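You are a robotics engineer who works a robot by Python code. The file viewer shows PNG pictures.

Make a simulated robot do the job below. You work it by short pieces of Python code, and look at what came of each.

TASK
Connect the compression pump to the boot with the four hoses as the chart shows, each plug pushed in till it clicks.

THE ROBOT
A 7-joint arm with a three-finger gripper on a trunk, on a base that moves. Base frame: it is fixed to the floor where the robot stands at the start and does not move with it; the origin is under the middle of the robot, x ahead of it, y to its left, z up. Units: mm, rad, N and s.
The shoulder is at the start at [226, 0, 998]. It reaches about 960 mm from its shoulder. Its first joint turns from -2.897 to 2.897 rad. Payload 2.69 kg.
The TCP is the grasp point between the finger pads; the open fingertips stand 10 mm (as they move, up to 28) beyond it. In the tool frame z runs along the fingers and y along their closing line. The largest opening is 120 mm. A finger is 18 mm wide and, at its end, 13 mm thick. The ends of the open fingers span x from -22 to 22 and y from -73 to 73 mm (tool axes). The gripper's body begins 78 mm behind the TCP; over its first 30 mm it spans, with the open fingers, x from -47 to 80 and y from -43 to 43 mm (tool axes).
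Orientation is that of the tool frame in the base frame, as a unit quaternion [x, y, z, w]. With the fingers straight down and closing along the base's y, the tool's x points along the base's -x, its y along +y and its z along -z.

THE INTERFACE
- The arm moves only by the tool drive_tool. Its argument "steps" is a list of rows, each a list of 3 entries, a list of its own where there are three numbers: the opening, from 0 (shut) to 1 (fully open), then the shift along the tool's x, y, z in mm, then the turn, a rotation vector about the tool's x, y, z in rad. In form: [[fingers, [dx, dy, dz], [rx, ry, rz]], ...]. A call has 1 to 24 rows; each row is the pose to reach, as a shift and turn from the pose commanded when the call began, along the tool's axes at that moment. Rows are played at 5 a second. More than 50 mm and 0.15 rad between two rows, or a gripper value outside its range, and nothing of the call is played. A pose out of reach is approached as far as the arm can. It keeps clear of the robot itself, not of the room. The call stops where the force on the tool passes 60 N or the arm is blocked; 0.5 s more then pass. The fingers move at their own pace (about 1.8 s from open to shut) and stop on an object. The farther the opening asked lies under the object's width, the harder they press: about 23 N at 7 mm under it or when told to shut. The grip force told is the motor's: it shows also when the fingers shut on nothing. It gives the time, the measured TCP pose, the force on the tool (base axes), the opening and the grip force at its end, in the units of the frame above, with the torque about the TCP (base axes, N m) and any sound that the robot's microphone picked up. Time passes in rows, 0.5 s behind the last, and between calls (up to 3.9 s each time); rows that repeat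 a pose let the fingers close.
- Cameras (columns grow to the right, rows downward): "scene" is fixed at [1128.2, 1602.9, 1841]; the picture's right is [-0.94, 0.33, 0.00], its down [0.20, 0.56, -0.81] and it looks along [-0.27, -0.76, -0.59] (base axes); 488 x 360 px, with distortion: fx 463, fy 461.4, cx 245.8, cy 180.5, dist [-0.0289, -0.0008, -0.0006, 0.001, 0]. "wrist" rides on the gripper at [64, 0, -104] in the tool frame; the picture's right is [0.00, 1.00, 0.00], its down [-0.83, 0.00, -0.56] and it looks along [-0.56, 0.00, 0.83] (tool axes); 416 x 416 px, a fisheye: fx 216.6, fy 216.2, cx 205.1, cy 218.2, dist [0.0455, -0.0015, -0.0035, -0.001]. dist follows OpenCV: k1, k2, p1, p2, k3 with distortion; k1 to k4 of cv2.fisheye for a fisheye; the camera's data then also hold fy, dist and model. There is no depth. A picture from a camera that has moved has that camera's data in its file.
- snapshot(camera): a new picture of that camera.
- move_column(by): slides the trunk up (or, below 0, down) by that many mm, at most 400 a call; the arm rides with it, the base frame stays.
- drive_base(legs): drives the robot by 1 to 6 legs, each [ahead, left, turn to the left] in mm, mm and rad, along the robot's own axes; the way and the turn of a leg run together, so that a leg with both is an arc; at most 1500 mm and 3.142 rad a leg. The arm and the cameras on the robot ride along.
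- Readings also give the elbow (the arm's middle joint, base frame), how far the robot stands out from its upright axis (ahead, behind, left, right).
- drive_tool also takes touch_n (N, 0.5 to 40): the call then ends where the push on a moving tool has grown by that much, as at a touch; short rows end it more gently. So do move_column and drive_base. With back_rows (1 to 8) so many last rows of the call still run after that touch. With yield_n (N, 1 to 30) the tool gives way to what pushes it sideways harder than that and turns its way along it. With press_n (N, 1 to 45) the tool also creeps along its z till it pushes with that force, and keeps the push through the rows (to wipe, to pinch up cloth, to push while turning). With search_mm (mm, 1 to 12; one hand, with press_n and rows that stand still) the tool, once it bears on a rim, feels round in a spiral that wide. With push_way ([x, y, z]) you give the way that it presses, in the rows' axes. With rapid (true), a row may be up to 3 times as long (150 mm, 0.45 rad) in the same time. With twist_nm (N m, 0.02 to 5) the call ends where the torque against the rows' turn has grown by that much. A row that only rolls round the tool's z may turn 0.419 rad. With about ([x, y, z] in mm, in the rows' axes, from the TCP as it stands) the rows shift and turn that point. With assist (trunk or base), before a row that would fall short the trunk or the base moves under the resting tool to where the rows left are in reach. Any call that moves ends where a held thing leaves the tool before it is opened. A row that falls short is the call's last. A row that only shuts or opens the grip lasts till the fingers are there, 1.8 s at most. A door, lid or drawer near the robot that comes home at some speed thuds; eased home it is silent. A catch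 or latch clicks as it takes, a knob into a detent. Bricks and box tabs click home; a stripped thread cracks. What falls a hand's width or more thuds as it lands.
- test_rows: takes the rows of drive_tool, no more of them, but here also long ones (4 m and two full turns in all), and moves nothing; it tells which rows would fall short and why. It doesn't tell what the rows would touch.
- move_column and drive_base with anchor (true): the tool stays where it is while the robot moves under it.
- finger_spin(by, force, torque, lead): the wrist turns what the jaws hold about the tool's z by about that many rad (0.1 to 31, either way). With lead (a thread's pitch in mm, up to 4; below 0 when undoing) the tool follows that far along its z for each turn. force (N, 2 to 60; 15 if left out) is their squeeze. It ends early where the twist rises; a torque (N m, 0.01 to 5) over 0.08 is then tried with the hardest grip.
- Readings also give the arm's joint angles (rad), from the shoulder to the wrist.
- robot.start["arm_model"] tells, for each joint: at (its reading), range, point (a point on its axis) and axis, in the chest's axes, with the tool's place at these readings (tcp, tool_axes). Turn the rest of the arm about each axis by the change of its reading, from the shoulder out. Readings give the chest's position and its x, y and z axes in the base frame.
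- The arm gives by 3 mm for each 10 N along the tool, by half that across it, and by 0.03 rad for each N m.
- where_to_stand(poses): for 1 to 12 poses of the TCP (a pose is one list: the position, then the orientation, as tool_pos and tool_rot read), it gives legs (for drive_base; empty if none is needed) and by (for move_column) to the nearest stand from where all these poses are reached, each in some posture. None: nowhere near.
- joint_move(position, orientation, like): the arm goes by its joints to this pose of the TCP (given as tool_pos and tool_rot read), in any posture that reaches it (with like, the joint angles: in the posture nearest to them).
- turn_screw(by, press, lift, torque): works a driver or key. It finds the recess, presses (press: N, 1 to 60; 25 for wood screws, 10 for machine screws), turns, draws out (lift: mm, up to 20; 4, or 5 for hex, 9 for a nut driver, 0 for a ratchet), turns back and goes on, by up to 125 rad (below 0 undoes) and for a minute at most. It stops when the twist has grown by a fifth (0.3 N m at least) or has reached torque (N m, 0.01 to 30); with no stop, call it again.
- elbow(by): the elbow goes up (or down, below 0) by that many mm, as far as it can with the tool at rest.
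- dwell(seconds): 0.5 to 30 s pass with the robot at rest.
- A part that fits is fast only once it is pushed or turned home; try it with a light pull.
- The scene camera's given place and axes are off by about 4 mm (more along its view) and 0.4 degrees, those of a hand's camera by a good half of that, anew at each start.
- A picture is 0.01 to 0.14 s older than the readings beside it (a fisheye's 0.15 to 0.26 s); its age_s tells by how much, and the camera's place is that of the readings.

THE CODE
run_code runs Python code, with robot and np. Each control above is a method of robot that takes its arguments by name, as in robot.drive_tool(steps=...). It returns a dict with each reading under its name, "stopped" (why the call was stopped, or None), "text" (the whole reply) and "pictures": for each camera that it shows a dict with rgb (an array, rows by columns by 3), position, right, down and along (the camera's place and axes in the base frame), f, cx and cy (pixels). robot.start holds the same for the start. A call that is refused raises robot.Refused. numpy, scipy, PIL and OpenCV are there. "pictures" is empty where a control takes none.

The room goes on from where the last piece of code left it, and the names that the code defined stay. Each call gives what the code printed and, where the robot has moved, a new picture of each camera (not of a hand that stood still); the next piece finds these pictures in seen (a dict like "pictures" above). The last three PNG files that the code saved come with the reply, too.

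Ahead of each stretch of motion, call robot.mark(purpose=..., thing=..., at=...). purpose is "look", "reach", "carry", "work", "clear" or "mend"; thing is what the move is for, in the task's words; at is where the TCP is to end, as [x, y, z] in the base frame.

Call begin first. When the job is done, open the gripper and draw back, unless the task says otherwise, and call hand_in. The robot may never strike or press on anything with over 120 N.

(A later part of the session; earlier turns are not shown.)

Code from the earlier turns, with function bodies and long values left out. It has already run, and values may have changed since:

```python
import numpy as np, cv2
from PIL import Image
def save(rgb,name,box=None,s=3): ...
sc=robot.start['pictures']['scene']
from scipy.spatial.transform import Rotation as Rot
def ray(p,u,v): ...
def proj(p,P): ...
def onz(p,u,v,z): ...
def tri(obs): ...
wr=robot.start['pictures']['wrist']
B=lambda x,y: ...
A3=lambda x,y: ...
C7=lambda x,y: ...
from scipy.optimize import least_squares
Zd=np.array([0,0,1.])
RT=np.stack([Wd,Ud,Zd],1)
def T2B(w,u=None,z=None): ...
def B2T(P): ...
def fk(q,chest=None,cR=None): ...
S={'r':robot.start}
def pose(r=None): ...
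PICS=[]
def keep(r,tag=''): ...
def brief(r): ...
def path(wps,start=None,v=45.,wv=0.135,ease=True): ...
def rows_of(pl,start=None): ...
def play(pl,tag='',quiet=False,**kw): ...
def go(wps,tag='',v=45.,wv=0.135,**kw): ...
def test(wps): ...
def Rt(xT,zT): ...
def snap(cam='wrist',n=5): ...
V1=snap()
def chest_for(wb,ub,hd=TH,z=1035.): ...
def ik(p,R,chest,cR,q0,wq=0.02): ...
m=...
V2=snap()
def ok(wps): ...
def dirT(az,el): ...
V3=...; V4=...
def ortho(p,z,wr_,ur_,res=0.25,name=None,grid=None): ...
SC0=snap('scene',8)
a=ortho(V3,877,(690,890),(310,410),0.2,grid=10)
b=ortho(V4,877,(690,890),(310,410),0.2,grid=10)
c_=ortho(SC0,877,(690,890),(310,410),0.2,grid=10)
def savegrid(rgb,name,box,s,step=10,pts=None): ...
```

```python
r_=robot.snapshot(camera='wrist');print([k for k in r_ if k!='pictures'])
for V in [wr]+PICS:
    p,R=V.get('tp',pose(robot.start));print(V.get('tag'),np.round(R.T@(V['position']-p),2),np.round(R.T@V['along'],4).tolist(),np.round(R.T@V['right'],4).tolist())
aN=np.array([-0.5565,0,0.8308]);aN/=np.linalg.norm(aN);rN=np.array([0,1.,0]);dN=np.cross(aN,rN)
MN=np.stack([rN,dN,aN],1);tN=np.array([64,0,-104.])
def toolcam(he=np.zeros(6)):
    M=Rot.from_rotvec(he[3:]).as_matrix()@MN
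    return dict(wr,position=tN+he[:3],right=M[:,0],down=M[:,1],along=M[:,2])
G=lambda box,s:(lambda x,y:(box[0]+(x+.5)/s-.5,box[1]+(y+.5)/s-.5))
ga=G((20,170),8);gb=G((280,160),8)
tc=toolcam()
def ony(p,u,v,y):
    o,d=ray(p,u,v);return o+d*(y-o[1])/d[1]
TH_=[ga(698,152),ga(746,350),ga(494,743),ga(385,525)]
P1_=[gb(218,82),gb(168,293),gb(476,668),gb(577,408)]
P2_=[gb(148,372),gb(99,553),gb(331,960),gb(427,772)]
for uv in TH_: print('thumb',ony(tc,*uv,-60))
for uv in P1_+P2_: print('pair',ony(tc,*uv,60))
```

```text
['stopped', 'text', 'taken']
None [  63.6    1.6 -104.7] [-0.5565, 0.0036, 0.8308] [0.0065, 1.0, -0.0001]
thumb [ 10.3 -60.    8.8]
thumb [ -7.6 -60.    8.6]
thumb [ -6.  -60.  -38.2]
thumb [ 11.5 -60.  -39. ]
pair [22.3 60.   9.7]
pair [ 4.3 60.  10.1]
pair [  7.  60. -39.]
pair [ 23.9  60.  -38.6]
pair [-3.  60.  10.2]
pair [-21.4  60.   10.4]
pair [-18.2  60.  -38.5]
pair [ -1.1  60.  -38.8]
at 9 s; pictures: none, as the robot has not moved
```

```python
def padres(he,zr,hw=9.,off=12.75,gy=60.,zt=10.):
    tc=toolcam(he)
    X=[[hw,-gy,zt],[-hw,-gy,zt],[-hw,-gy,zr],[hw,-gy,zr]]
    for cx in (off,-off): X+=[[cx+hw,gy,zt],[cx-hw,gy,zt],[cx-hw,gy,zr],[cx+hw,gy,zr]]
    return (proj(tc,X)-np.array(TH_+P1_+P2_)).ravel()
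def f(x): return np.r_[padres(x[:6],x[6],x[7],x[8],x[9],x[10])/0.35,x[:3]/1.5,x[3:6]/0.003,(x[7]-9)/.3,(x[8]-12.8)/.5,(x[9]-60)/0.5,(x[10]-10)/0.5]
s=least_squares(f,np.r_[np.zeros(6),-39,9,12.8,60,10]);print(np.round(s.x,4).tolist(),np.round(s.fun[:24]*.35,2).tolist())
savegrid(V2['rgb'],'a.png',(205,200,335,310),10)
savegrid(SC0['rgb'],'b.png',(105,135,215,220),12)
savegrid(SC0['rgb'],'c.png',(165,105,260,185),13)
```

```text
[-2.9931, -0.8932, -0.3357, -0.0061, 0.0146, -0.0038, -37.4784, 8.7238, 12.5951, 60.4172, 10.0373] [-0.32, -0.32, -0.6, -0.86, -0.28, 1.26, 0.92, -0.04, 0.43, -0.48, 0.92, -0.84, -1.11, 0.31, -0.71, 0.17, 0.83, -0.03, 1.18, -0.6, -0.27, 0.8, -0.54, -0.12]
at 9 s; pictures: a.png, b.png, c.png
```

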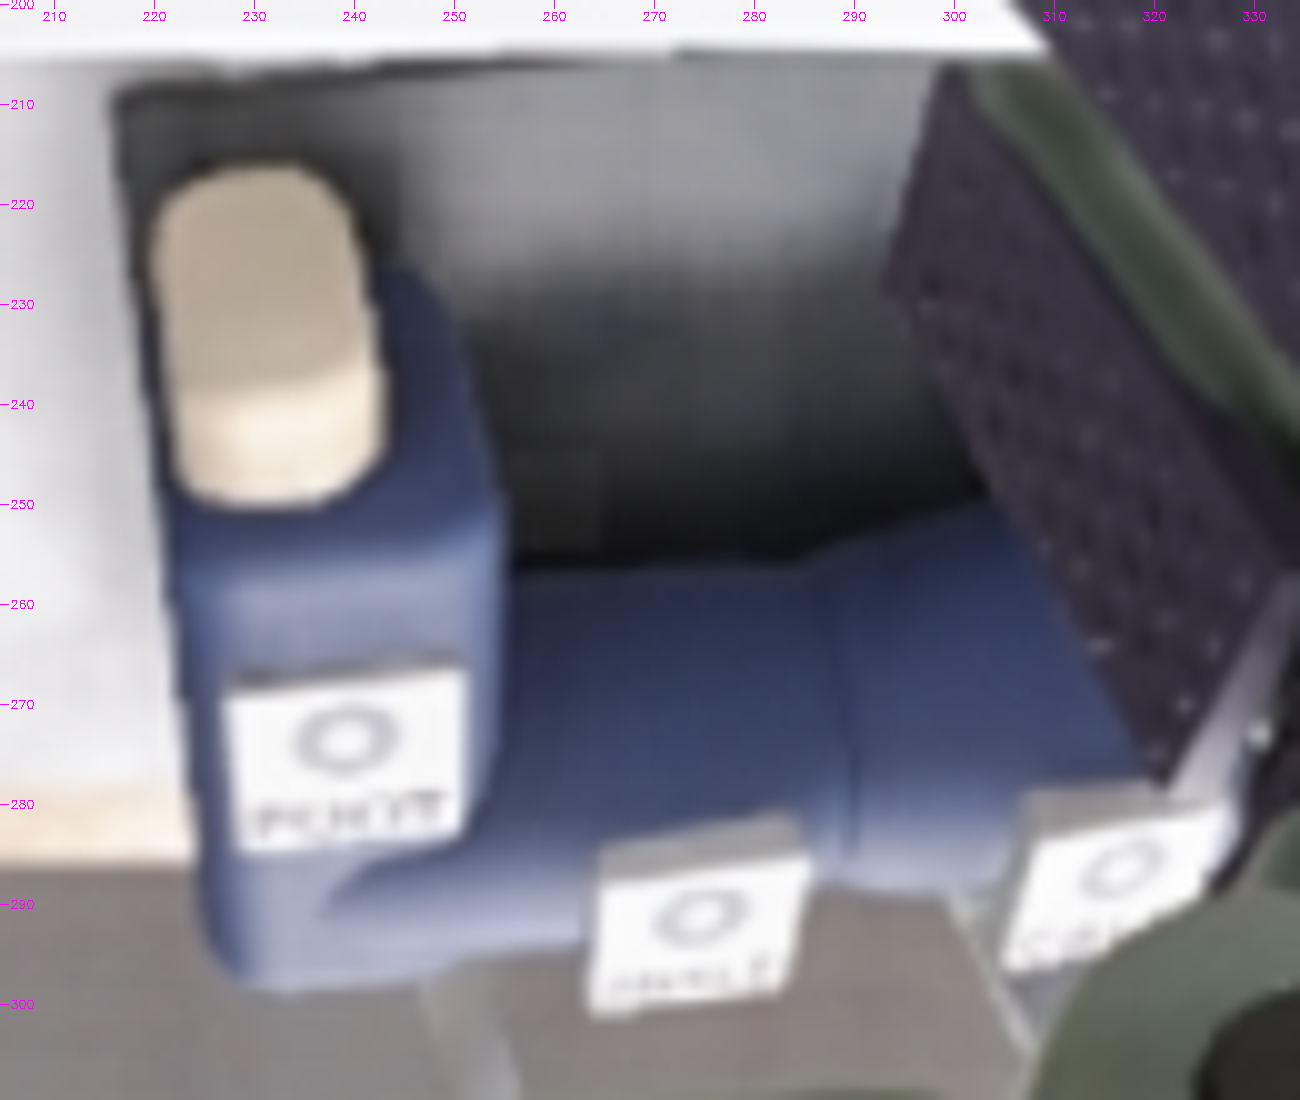

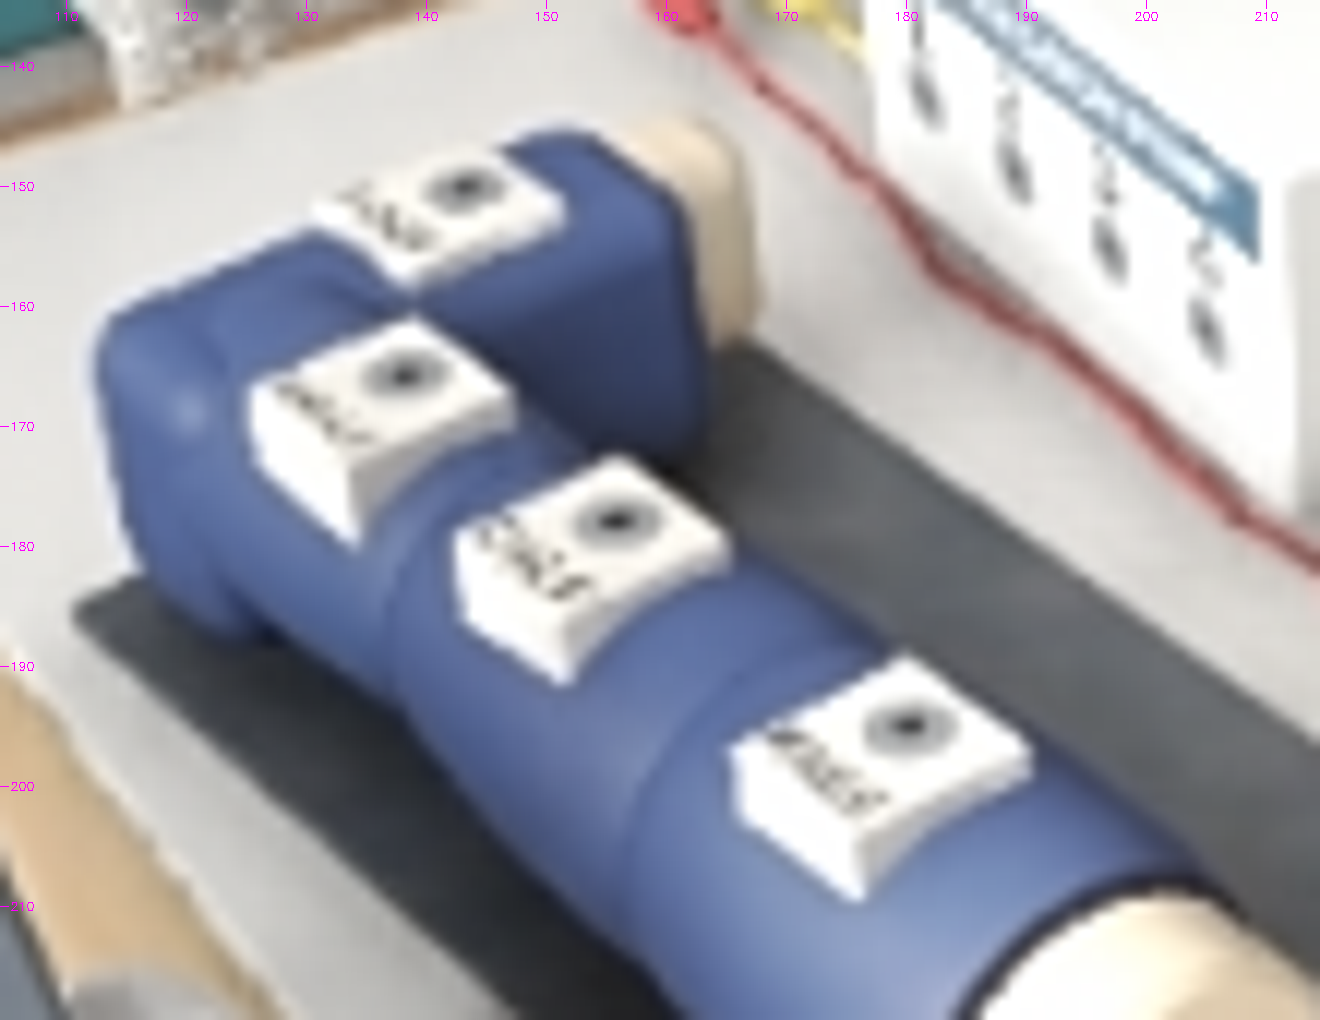

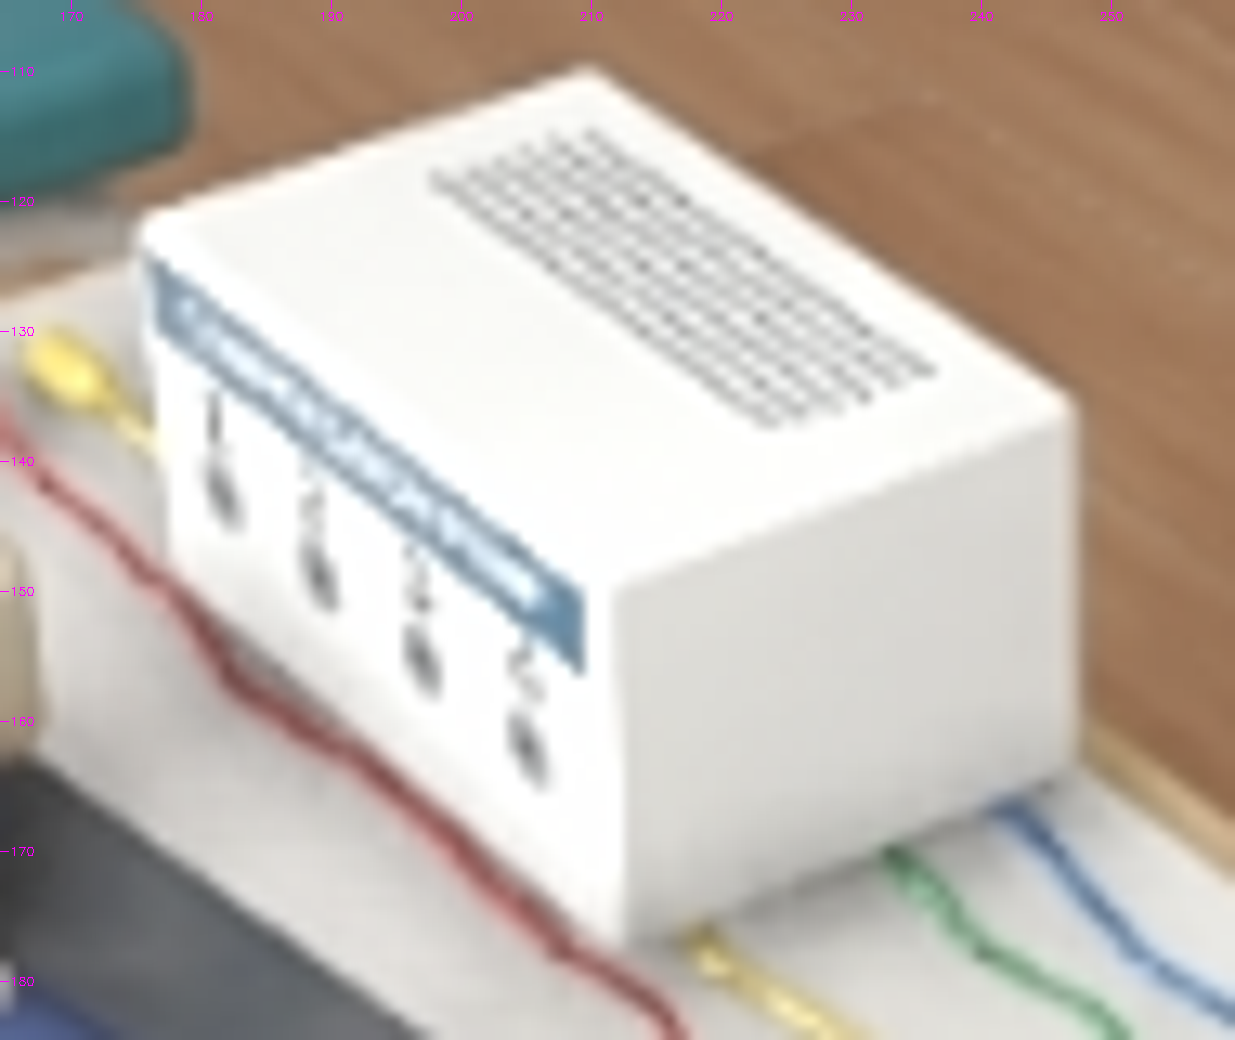

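```python
def camM(p): return np.stack([p['right'],p['down'],p['along']],1)
def orthon(M):
    U,_,Vt=np.linalg.svd(M);return U@Vt
def toolpose(p):
    R=orthon(camM(p))@MN.T;return np.array(p['position'])-R@tN,R
HE=np.zeros(6);SE=np.zeros(6)
def fix(p,he=None,se=None):
    he=HE if he is None else he;se=SE if se is None else se
    if p['model']=='fisheye':
        t,R=toolpose(p);M=R@Rot.from_rotvec(he[3:]).as_matrix()@MN;pos=t+R@(tN+he[:3])
    else:
        M=Rot.from_rotvec(se[3:]).as_matrix()@orthon(camM(p));pos=p['position']+se[:3]
    return dict(p,position=pos,right=M[:,0],down=M[:,1],along=M[:,2])
def chroma(rgb,col):
    r,g,b=[np.asarray(rgb,float)[...,i] for i in range(3)];sm=r+g+b+30
    return {'red':(r-np.maximum(g,b)),'yel':(np.minimum(r,g)-b),'grn':(g-np.maximum(r,b)),'blu':(b-r)}[col]
def plugcen(p,P,col):
    uv=proj(p,P)[0];d=np.linalg.norm(P-p['position']);pr=p['f']*9/d
    h=int(pr*3.2+2);x0,y0=int(uv[0])-h,int(uv[1])-h
    if x0<0 or y0<0 or x0+2*h>=p['rgb'].shape[1]: return None
    c=chroma(p['rgb'],col)[y0:y0+2*h+1,x0:x0+2*h+1];k=8
    c=cv2.resize(c,None,fx=k,fy=k,interpolation=cv2.INTER_CUBIC)
    mk=(c>0.4*np.percentile(c,97)).astype(np.uint8);n=int(pr*k*1.2)|1
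    mk=cv2.morphologyEx(mk,cv2.MORPH_OPEN,cv2.getStructuringElement(cv2.MORPH_ELLIPSE,(n,n)))
    ys,xs=np.nonzero(mk)
    if len(xs)==0: return None
    return (x0+(xs.mean()+.5)/k-.5,y0+(ys.mean()+.5)/k-.5)
gs=G((105,135),12);g2=G((205,200),10);g3=G((30,190),8);gp=G((165,105),13)
OBS={'FOOT':[(SC0,*gs(465,187)),(V2,*g2(347,740)),(V3,*g3(215,187))],
'ANKLE':[(SC0,*gs(404,376)),(V2,*g2(701,917)),(V3,*g3(543,405))],
'CALF':[(SC0,*gs(616,521)),(V2,*g2(1122,869)),(V3,*g3(897,462))],
'KNEE':[(SC0,*gs(909,725)),(V3,*g3(1377,521))],
's1L':[(V2,*A3(636,359)),(SC0,*gp(585,130))],'s1R':[(V2,*A3(1009,382)),(V3,*A3(287,166)),(SC0,*gp(935,373))],
's6L':[(V2,*A3(636,468)),(SC0,*gp(430,175))],'s6R':[(V2,*A3(991,479)),(V3,*A3(284,288)),(SC0,*gp(778,427))],
'mat1':[(V2,*g2(112,95)),(V3,*A3(160,438))],'mat2':[(V2,*A3(1164,578)),(V3,*A3(797,484)),(V4,*A3(118,297)),(SC0,*B(950,762))],
'bd1':[(V1,*A3(597,602)),(V2,*A3(291,300)),(wr,*A3(820,702))],'bd2':[(V3,*A3(1033,275)),(V4,*A3(376,85))],
'chartTL':[(SC0,*A3(1197,785)),(V4,*A3(745,764))]}
init={'blu-':(720,-312),'grn-':(760,-315),'yel-':(821,-303),'red-':(856,-308),'blu+':(716,360),'grn+':(759,354),'yel+':(816,366),'red+':(850,360)}
for n,(w,u) in init.items():
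    vs={'blu-':[V1,V2],'grn-':[V1,V2],'yel-':[V1,V2,SC0],'red-':[V1,V2,SC0]}.get(n,[V3,V4,SC0])
    OBS[n]=[]
    for V in vs:
        c=plugcen(V,T2B(w,u,879),n[:3])
        if c: OBS[n].append((V,*c))
def BA(OBS,verbose=True,sig=0.35):
    names=list(OBS);X0=np.array([tri(OBS[n])[0] for n in names])
    views={}
    for n in names:
        for i,(p,u,v) in enumerate(OBS[n]): views.setdefault(id(p),[p,[],[]]);views[id(p)][1].append(names.index(n));views[id(p)][2].append((u,v))
    def f(x):
        he,se,X=x[:6],x[6:12],x[12:].reshape(-1,3);o=[]
        for p,idx,uv in views.values(): o.append((proj(fix(p,he,se),X[idx])-np.array(uv)).ravel()/sig)
        return np.r_[np.concatenate(o),he[:3]/1.4,he[3:]/0.0025,se[:3]/3,se[3:]/0.004]
    s=least_squares(f,np.r_[HE,SE,X0.ravel()],loss='soft_l1',x_scale=np.r_[[1,1,1,.002,.002,.002]*2,np.ones(X0.size)])
    he,se,X=s.x[:6],s.x[6:12],s.x[12:].reshape(-1,3)
    if verbose:
        print('he',np.round(he,4).tolist(),'se',np.round(se,4).tolist())
        for i,n in enumerate(names): print(n,B2T(X[i]),[np.round(proj(fix(p,he,se),X[i])[0]-(u,v),1).tolist() for p,u,v in OBS[n]])
    return he,se,dict(zip(names,X))
HE,SE,PT=BA(OBS)
```

```text
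he [-1.2497, 1.1938, 0.1247, -0.0009, -0.001, 0.0069] se [-0.1317, 6.5102, 2.1777, -0.002, -0.0001, 0.002]
FOOT [1030.3  -83.4  983.3] [[-0.0, -0.1], [-0.1, -0.4], [0.0, 0.3]]
ANKLE [1090.4    7.5  990.7] [[-0.2, -0.1], [0.1, -0.3], [-0.0, 0.1]]
CALF [1076.6  111.8  997.1] [[-0.2, -0.1], [0.1, -0.1], [0.0, 0.0]]
KNEE [1059.1  241.4 1003.4] [[-0.1, -0.1], [0.1, -0.0]]
s1L [ 720.8 -146.1 1001.2] [[0.0, -0.0], [-0.1, -0.0]]
s1R [ 717.6   33.6 1000.8] [[0.1, -0.2], [-0.1, 0.1], [-0.3, 0.3]]
s6L [ 771.4 -145.9 1001.6] [[-0.1, 0.1], [0.5, 0.1]]
s6R [ 768.1   34.4 1001.2] [[0.0, -0.1], [-0.1, 0.1], [0.2, 0.2]]
mat1 [ 938.3 -132.3  871.2] [[-0.0, -0.1], [-0.0, 0.1]]
mat2 [877.9 332.9 872.9] [[-0.0, -0.4], [0.0, 0.1], [-0.0, 0.1], [-0.1, 0.0]]
bd1 [ 684.1 -367.5  869.5] [[0.3, 0.3], [-0.0, -0.2], [-0.1, -0.1]]
bd2 [679.7 421.8 865.8] [[0.0, 0.2], [-0.0, -0.1]]
chartTL [ 839.4  849.2 1105. ] [[-0.2, 0.0], [0.2, 0.1]]
blu- [ 724.  -310.8  876. ] [[-0.2, 0.2], [0.2, -0.1]]
grn- [ 764.6 -317.   875.1] [[-0.3, 0.4], [0.4, -0.2]]
yel- [ 821.9 -304.7  875.9] [[-0.1, 0.2], [0.2, -0.4], [-0.4, -0.1]]
red- [ 858.8 -310.2  875. ] [[-0.2, 0.3], [0.4, -0.6], [-0.6, -0.2]]
blu+ [717.3 359.8 880.3] [[-0.1, 0.1], [0.0, -0.0], [0.3, -0.1]]
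grn+ [761.3 353.6 880.3] [[-0.2, 0.1], [0.0, -0.0], [0.3, -0.1]]
yel+ [815.3 365.4 881.5] [[0.0, 0.4], [-0.2, -0.2], [1.7, 0.2]]
red+ [850.7 359.9 879.8] [[-0.2, 0.3], [-0.0, -0.1], [0.5, -0.0]]
at 9 s; pictures: none, as the robot has not moved
```

```python
savegrid(V2['rgb'],'a.png',(0,170,135,335),8)
savegrid(V1['rgb'],'b.png',(80,250,245,320),8)
savegrid(SC0['rgb'],'c.png',(70,35,150,155),9)
```

```text
at 9 s; pictures: a.png, b.png, c.png
```

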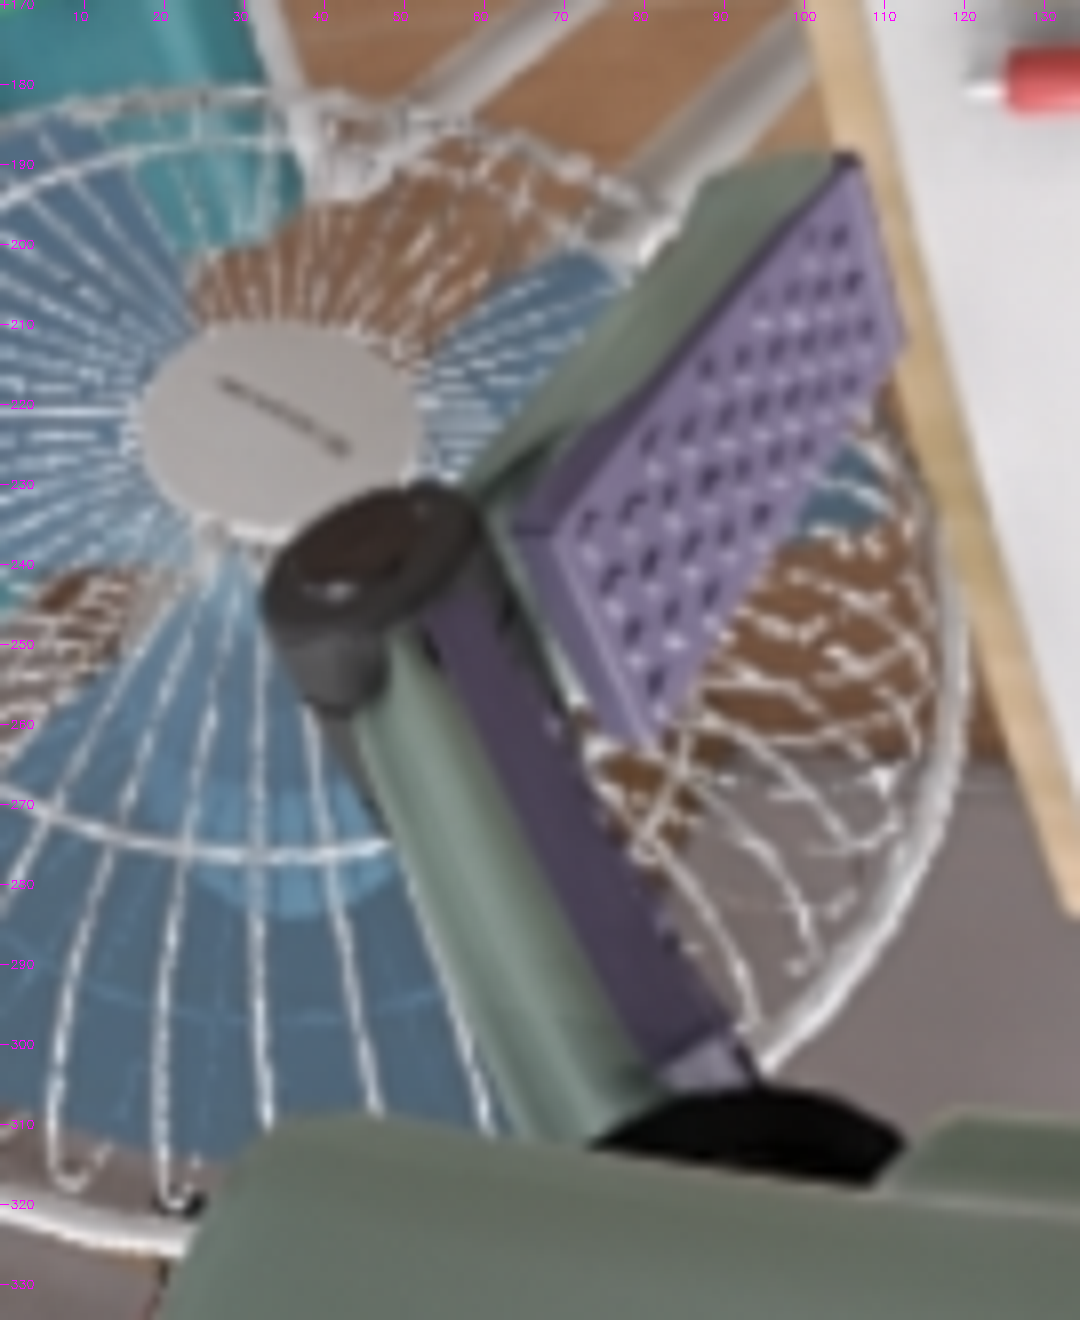

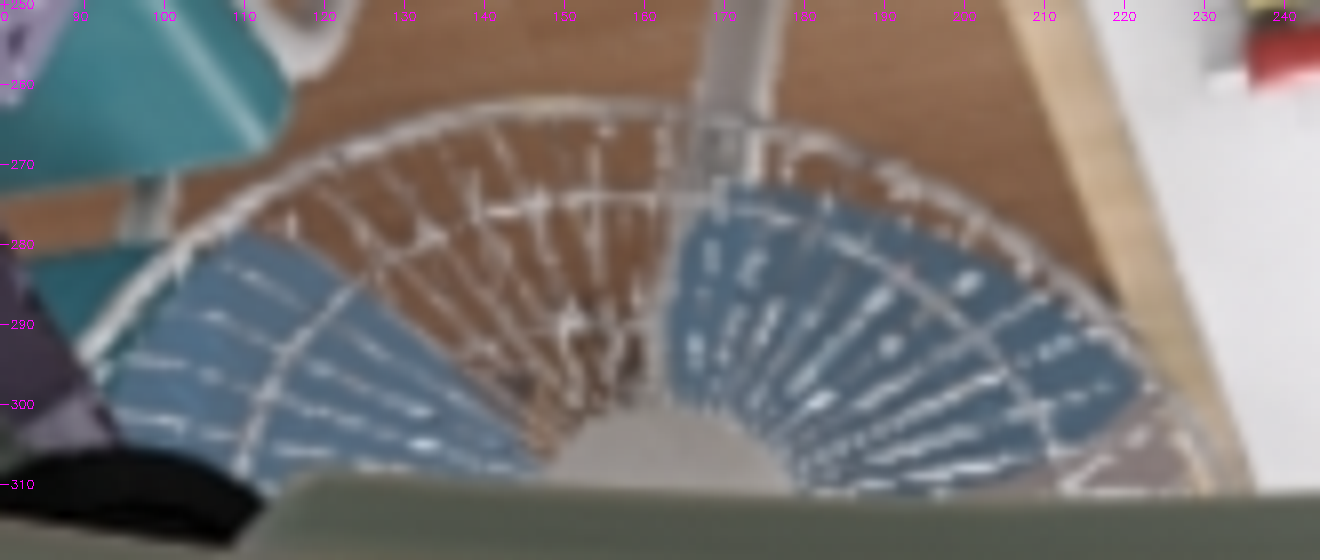

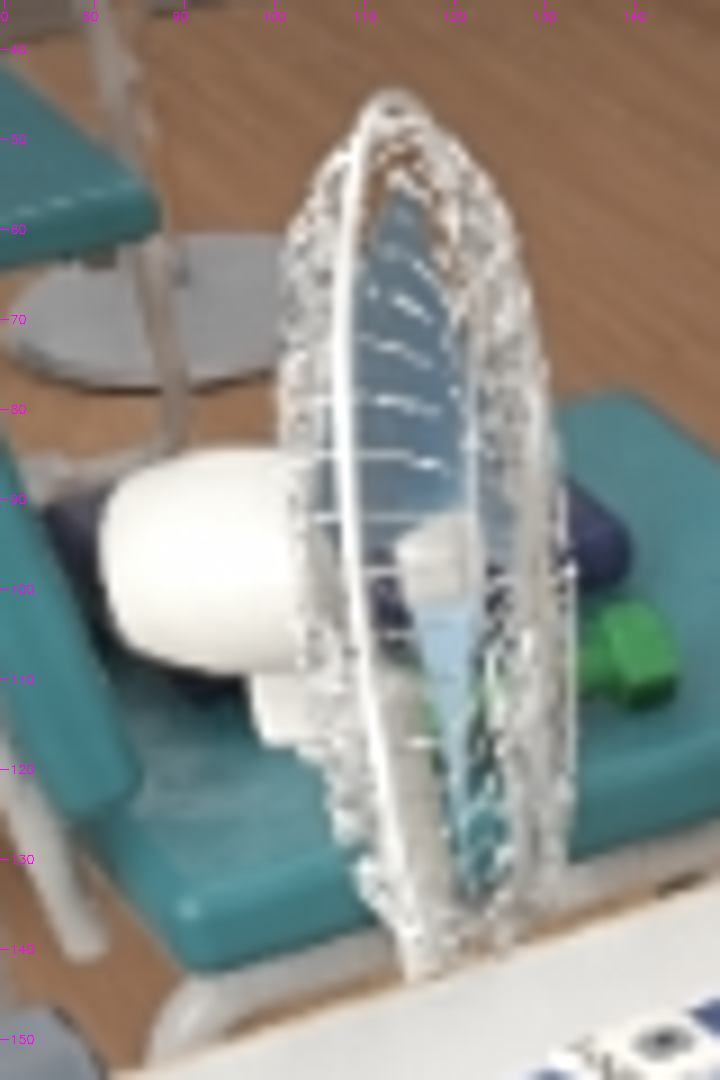

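```python
f2=G((0,170),8);f1=G((80,250),8);fs=G((70,35),9)
rim=[(fix(V2),*f2(*q)) for q in [(20,120),(250,95),(480,130),(640,200),(935,520),(957,660),(930,820),(860,950),(765,1060),(170,1245),(10,1212)]]+\
    [(fix(V1),*f1(*q)) for q in [(90,355),(200,235),(380,140),(570,105),(800,140),(1000,240),(1150,370),(1215,470)]]+\
    [(fix(SC0),*fs(*q)) for q in [(390,97),(360,160),(343,300),(345,450),(360,620),(385,800),(415,965)]]
def f(x):
    c=T2B(x[:3]);n=T2B(dirT(x[3],x[4]));a=np.cross(n,Zd);a/=np.linalg.norm(a);b=np.cross(n,a)
    t=np.linspace(0,2*np.pi,1500);P=c+x[5]*(np.cos(t)[:,None]*a+np.sin(t)[:,None]*b)
    return np.array([np.min(np.linalg.norm(proj(p,P)-(u,v),axis=1)) for p,u,v in rim])
s=least_squares(f,[930,-540,970,180,0,205],diff_step=1e-3);print(s.x,s.fun)
FAN=s.x
x=FAN;c=np.array(x[:3]);n=dirT(x[3],x[4]);a=np.cross(n,Zd);a/=np.linalg.norm(a);b=np.cross(n,a)
for t in np.radians([-40,-20,0,20,40,60]): print(c+x[5]*(np.cos(t)*a-np.sin(t)*b))
print('cap',B2T(tri([(fix(V2),*f2(283,428)),(fix(V1),*f1(668,500))])[0]))
```

```text
[ 932.2 -538.6  988.3  149.6   -0.5  209.1] [0.1 0.1 0.3 0.1 0.2 0.3 0.5 0.7 0.1 0.6 0.7 1.3 0.4 0.3 1.  0.6 0.3 0.1
 0.2 0.6 0.2 0.1 0.3 0.6 0.3 2.1]
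[1014.2 -400.9  853.9]
[1032.  -369.3  916.8]
[1037.9 -358.1  988.3]
[1030.9 -368.7 1059.8]
[1012.1 -399.7 1122.7]
[ 983.7 -447.5 1169.4]
cap [ 901.  -524.   977.9]
at 9 s; pictures: none, as the robot has not moved
```

```python
def Rdown(az,tilt=0):
    # tool down, tool x at azimuth az (table frame); tilt>0: fingers lean toward -x
    x=dirT(az,0);t=np.radians(tilt)
    return Rt(x*np.cos(t)-Zd*np.sin(t),-Zd*np.cos(t)-x*np.sin(t))
wa=(T2B(720,300,1130),Rt(dirT(-100,0),dirT(60,-75)),1)
wb_=(T2B(880,110,1100),Rdown(-45),1)
wc=(T2B(950,-45,1035),Rdown(0),1)
wd=(T2B(885,-240,1010),Rdown(60),0.7)
we=(T2B(859,-300,950),Rdown(90),0.45)
if ok([wa,wb_,wc,wd,we]):
    robot.mark(purpose='reach',thing='red hose, plug for the pump',at=T2B(859,-302,898).tolist())
    r=go([wa,wb_,wc],'ports',wv=0.13);V5=snap(n=8)
    save(V5['rgb'],'a.png',None,3)
    print(B2T(toolpose(V5)[0]),B2T(S['cmd'][0]))
```

```text
test: would fall short: row 4, 5 (row 4: joint 7 at its end (1 is at the shoulder); short by 42.0 mm and 1.082 rad; another posture of the arm reaches the last pose; with assist the robot looks for a place from which the rows are in reach)
at 9 s; pictures: scene, wrist
```

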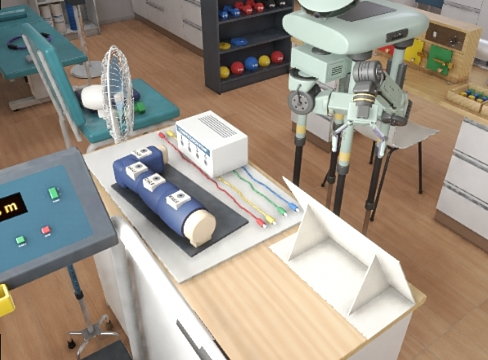

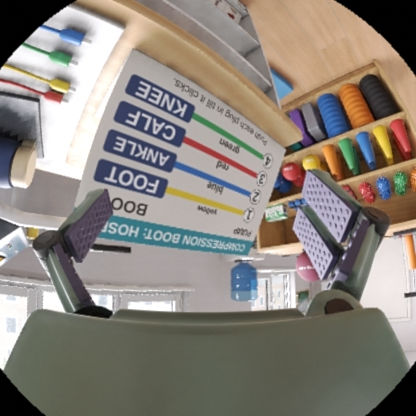

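```python
def rows_of(pl,start=None):
    p0,R0=start or S['cmd'];out=[];prev=np.zeros(3)
    for p,R,g in pl:
        rv=Rot.from_matrix(R0.T@R).as_rotvec();n=np.linalg.norm(rv)
        if n>1e-6:
            alt=rv*(1-2*np.pi/n)
            if np.linalg.norm(alt-prev)<np.linalg.norm(rv-prev): rv=alt
        prev=rv
        out.append([float(np.clip(g,0,1)),(R0.T@(p-p0)).tolist(),rv.tolist()])
    return out
print([np.round(x[2],2).tolist() for x in rows_of([wa,wb_,wc,wd,we])])
if ok([wa,wb_,wc,wd,we]):
    robot.mark(purpose='reach',thing='red hose, plug for the pump',at=T2B(859,-302,898).tolist())
    r=go([wa,wb_,wc],'ports',wv=0.13);V5=snap(n=8)
    save(V5['rgb'],'a.png',None,3)
    print(B2T(toolpose(V5)[0]),B2T(S['cmd'][0]))
```

```text
[[-0.22, 0.41, -0.63], [-0.56, 0.54, -1.55], [-0.83, 0.32, -2.29], [-1.17, -0.19, -3.22], [-1.33, -0.59, -3.65]]
test: every row is in reach
stop: None | T [ 951.8  -44.3 1034.5] | F(T) [-0.7 -0.2  0.5] | tq [0.02, 0.0, -0.02] | gap 120.0 0.1 | q [-0.585, 2.025, 1.55, 1.204, 1.148, 1.747, -0.665] | elbow [ 653.7  144.5 1192.4]
   >> joints allow a turn about the tool's z of: [3.665, -2.269]
[ 950.5  -45.1 1035.7] [ 950.  -45. 1035.]
at 14 s; pictures: scene, wrist, a.png
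```

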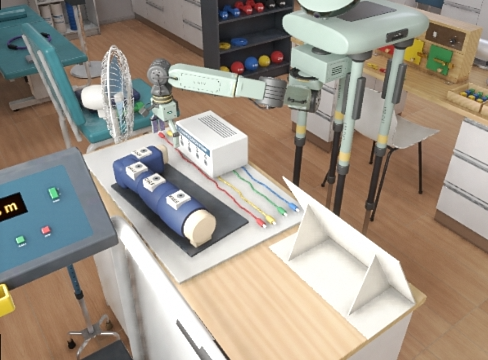

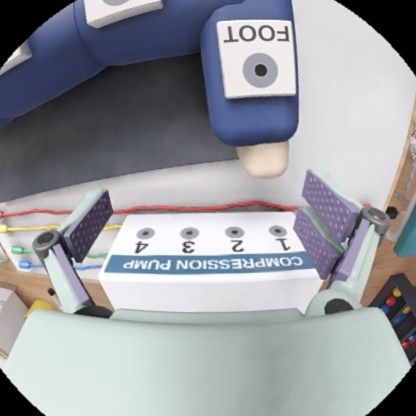

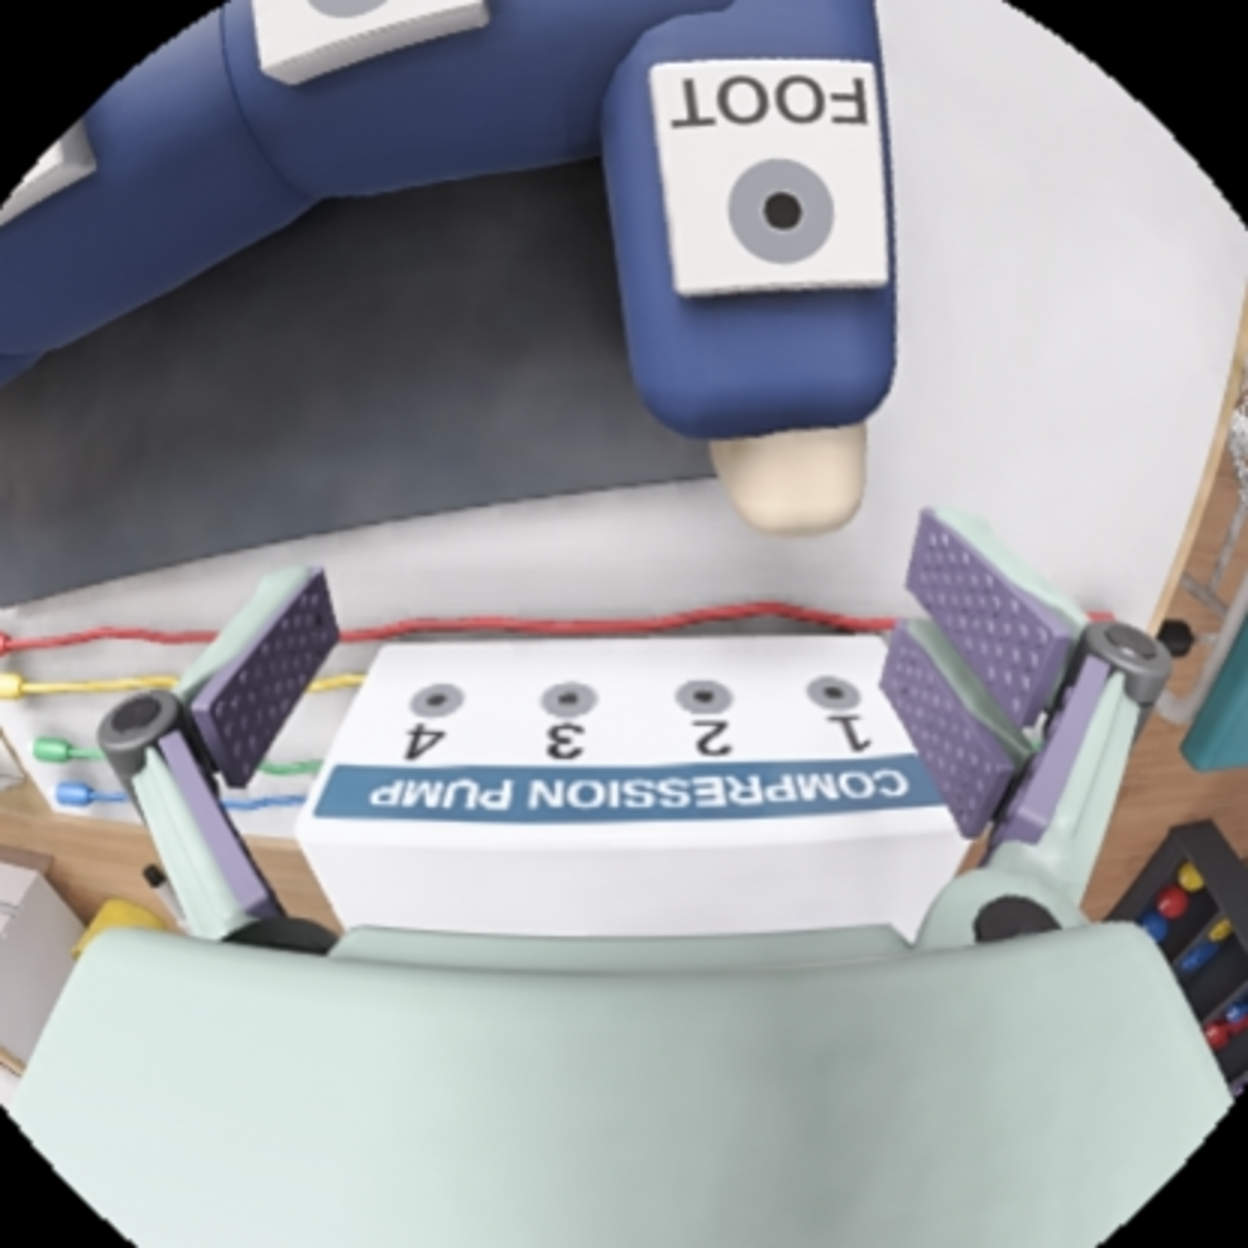

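```python
def darkcen(p,u,v,r,frac=0.5):
    g=np.asarray(p['rgb'],float).mean(2);k=8;h=int(np.ceil(r))+2
    x0,y0=int(round(u))-h,int(round(v))-h
    c=cv2.resize(g[y0:y0+2*h+1,x0:x0+2*h+1],None,fx=k,fy=k,interpolation=cv2.INTER_CUBIC)
    X,Y=np.meshgrid(x0+(np.arange(c.shape[1])+.5)/k-.5,y0+(np.arange(c.shape[0])+.5)/k-.5)
    for _ in range(3):
        mk=(X-u)**2+(Y-v)**2<r*r
        thr=c[mk].min()+frac*(np.percentile(c[mk],85)-c[mk].min())
        w=np.clip(thr-c,0,None)*mk
        u,v=(w*X).sum()/w.sum(),(w*Y).sum()/w.sum()
    return u,v
for n,q5,qs in [('P1',(832,691),(222,490)),('P2',(703,696),(319,574)),('P3',(569,699),(421,658)),('P4',(437,699),(528,748))]:
    OBS[n]=[(V5,*darkcen(V5,*A3(*q5),5)),(SC0,*darkcen(SC0,*gp(*qs),2.6,0.8))]
OBS['FOOT'].append((V5,*darkcen(V5,*A3(783,210),10)))
c=plugcen(V5,PT['grn+'],'grn');OBS['grn+'].append((V5,*c))
c=plugcen(V5,PT['blu+'],'blu');OBS['blu+'].append((V5,*c))
OBS['yel+']=OBS['yel+'][:2]
OBS['ftA']=[(V5,*A3(650,63)),(V2,*g2(462,836))]
OBS['ftB']=[(V5,*A3(875,63)),(V2,*g2(240,853))]
OBS['ftC']=[(V5,*A3(888,281)),(V2,*g2(224,692))]
OBS['ftD']=[(V5,*A3(678,291)),(V2,*g2(468,668))]
OBS['banR_top']=[(V5,*A3(313,820)),(SC0,*gp(583,590))]
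OBS['banR_bot']=[(V5,*A3(335,766)),(SC0,*gp(585,678))]
HE,SE,PT=BA(OBS)
savegrid(V5['rgb'],'a.png',(90,190,320,290),6)
F5=fix(V5)
for q in [(383,643),(500,638),(650,635),(800,635),(877,637)]:
    o,d=ray(F5,*A3(*q));o=B2T(o);d=B2T(d);w=np.interp(0,[0,1],[0,1])
    print('bottom edge',[ (o+d*(w-o[0])/d[0]) for w in (B2T(PT['P4'])[0],B2T(PT['P1'])[0])])
```

```text
he [-0.377, 0.915, 0.0492, -0.0027, -0.0007, 0.0057] se [-0.4638, 5.5835, 0.9409, -0.0028, 0.0007, 0.0012]
FOOT [1028.6  -82.9  983.9] [[-0.1, 0.1], [-0.1, -0.4], [-0.3, 0.4], [-0.1, 0.0]]
ANKLE [1088.4    8.2  991.2] [[-0.1, 0.1], [0.1, -0.4], [-0.2, 0.2]]
CALF [1074.6  112.2  997.6] [[-0.1, -0.0], [0.1, -0.3], [-0.0, 0.1]]
KNEE [1057.2  241.5 1003.9] [[-0.0, -0.0], [0.0, -0.0]]
s1L [ 719.6 -145.8 1002.4] [[0.0, -0.1], [-0.3, -0.0]]
s1R [ 716.6   33.9 1001.3] [[0.2, -0.1], [-0.1, -0.0], [-0.4, 0.4]]
s6L [ 770.1 -145.6 1002.8] [[-0.1, 0.1], [0.3, 0.0]]
s6R [ 766.9   34.8 1001.7] [[0.1, -0.0], [-0.1, 0.0], [0.1, 0.4]]
mat1 [ 937.4 -131.5  871.1] [[-0.0, -0.1], [-0.0, 0.1]]
mat2 [876.2 333.2 873.5] [[-0.2, -0.5], [0.1, 0.1], [-0.1, 0.1], [-0.0, 0.1]]
bd1 [ 683.3 -366.8  869.5] [[0.2, 0.4], [0.0, -0.2], [-0.1, -0.1]]
bd2 [678.3 421.4 866.7] [[0.0, 0.2], [-0.0, -0.2]]
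chartTL [ 837.6  848.5 1104.5] [[-0.1, 0.0], [0.2, 0.1]]
blu- [ 723.1 -309.9  876.4] [[-0.2, 0.2], [0.2, -0.2]]
grn- [ 763.6 -316.1  875.6] [[-0.3, 0.5], [0.4, -0.2]]
yel- [ 820.2 -303.6  877.2] [[-0.1, 0.3], [0.2, -0.5], [-0.4, -0.0]]
red- [ 856.8 -309.   876.5] [[-0.1, 0.3], [0.3, -0.8], [-0.6, -0.1]]
blu+ [716.  359.8 881. ] [[-0.0, 0.2], [-0.0, 0.0], [0.2, 0.0], [0.3, 0.0]]
grn+ [760.1 353.8 880.9] [[-0.1, 0.2], [0.0, 0.1], [0.3, 0.0], [0.4, 0.1]]
yel+ [813.8 365.7 881.5] [[0.1, 0.4], [-0.1, -0.3]]
red+ [849.  360.  880.3] [[-0.1, 0.3], [-0.1, -0.1], [0.6, 0.1]]
P1 [ 851.  -138.8  925.6] [[-0.0, -0.0], [0.1, -0.1]]
P2 [850.  -82.5 925.9] [[-0.0, -0.1], [0.1, -0.2]]
P3 [849.3 -26.  926.3] [[-0.0, -0.0], [0.0, -0.0]]
P4 [848.7  30.2 926.9] [[-0.0, -0.0], [0.0, -0.0]]
ftA [1060.4  -53.2  986.7] [[0.0, -0.0], [0.1, -0.1]]
ftB [1066.8 -102.9  984.8] [[0.0, -0.0], [0.1, -0.1]]
ftC [1014.9 -109.9  983. ] [[0.0, -0.0], [0.0, -0.0]]
ftD [1008.6  -60.   983.6] [[-0.1, 0.0], [-0.4, 0.1]]
banR_top [846.4  62.7 995.1] [[-0.0, -0.1], [0.2, -0.4]]
banR_bot [847.3  63.  967.6] [[-0.0, -0.1], [0.2, -0.3]]
bottom edge [array([848.7,  67.9, 882.2]), array([851. ,  66.3, 885.8])]
bottom edge [array([848.7,   9.7, 878.3]), array([851. ,   8.9, 882. ])]
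bottom edge [array([848.7, -62.4, 876.1]), array([851. , -62.1, 879.7])]
bottom edge [array([ 848.7, -136.3,  876. ]), array([ 851. , -135. ,  879.7])]
bottom edge [array([ 848.7, -176.7,  877.6]), array([ 851. , -174.9,  881.2])]
at 14 s; pictures: a.png
```

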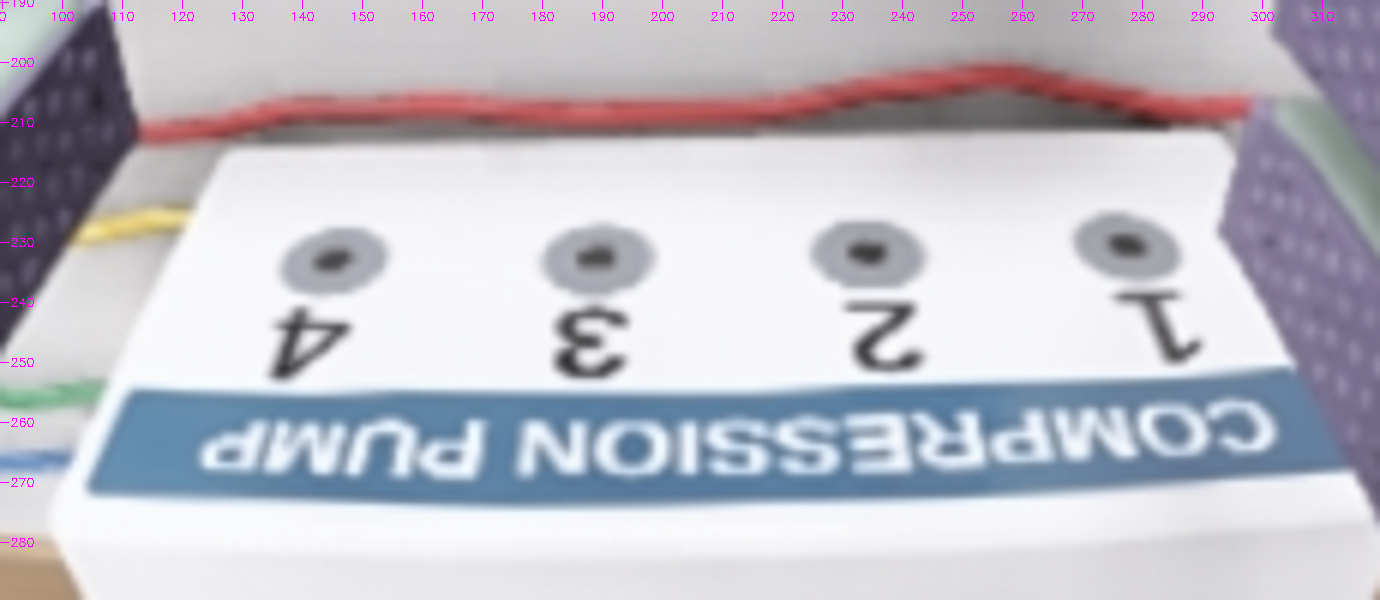

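```python
wd=(T2B(895,-220,1020),Rdown(55),0.65)
we=(T2B(857,-300,945),Rdown(90),0.3)
if ok([wd,we]):
    r=go([wd,we,we],'red- above',wv=0.13);V6=snap(n=8)
    save(V6['rgb'],'a.png',None,3)
    print(B2T(toolpose(V6)[0]),B2T(S['cmd'][0]))
    ortho(fix(V6),877,(790,890),(-350,-270),0.1,'b.png',grid=10)
```

```text
test: every row is in reach
stop: None | T [ 855.6 -299.7  944.3] | F(T) [0.  0.  0.1] | tq [-0.01, 0.0, -0.01] | gap 35.5 0.1 | q [-0.192, 1.972, 1.655, 1.421, 1.161, 1.555, -2.78] | elbow [ 699.1   24.1 1169.6]
   >> joints allow a turn about the tool's z of: [5.76, -0.175]
[ 854.7 -299.9  945.4] [ 857. -300.  945.]
at 18 s; pictures: scene, wrist, a.png, b.png
```

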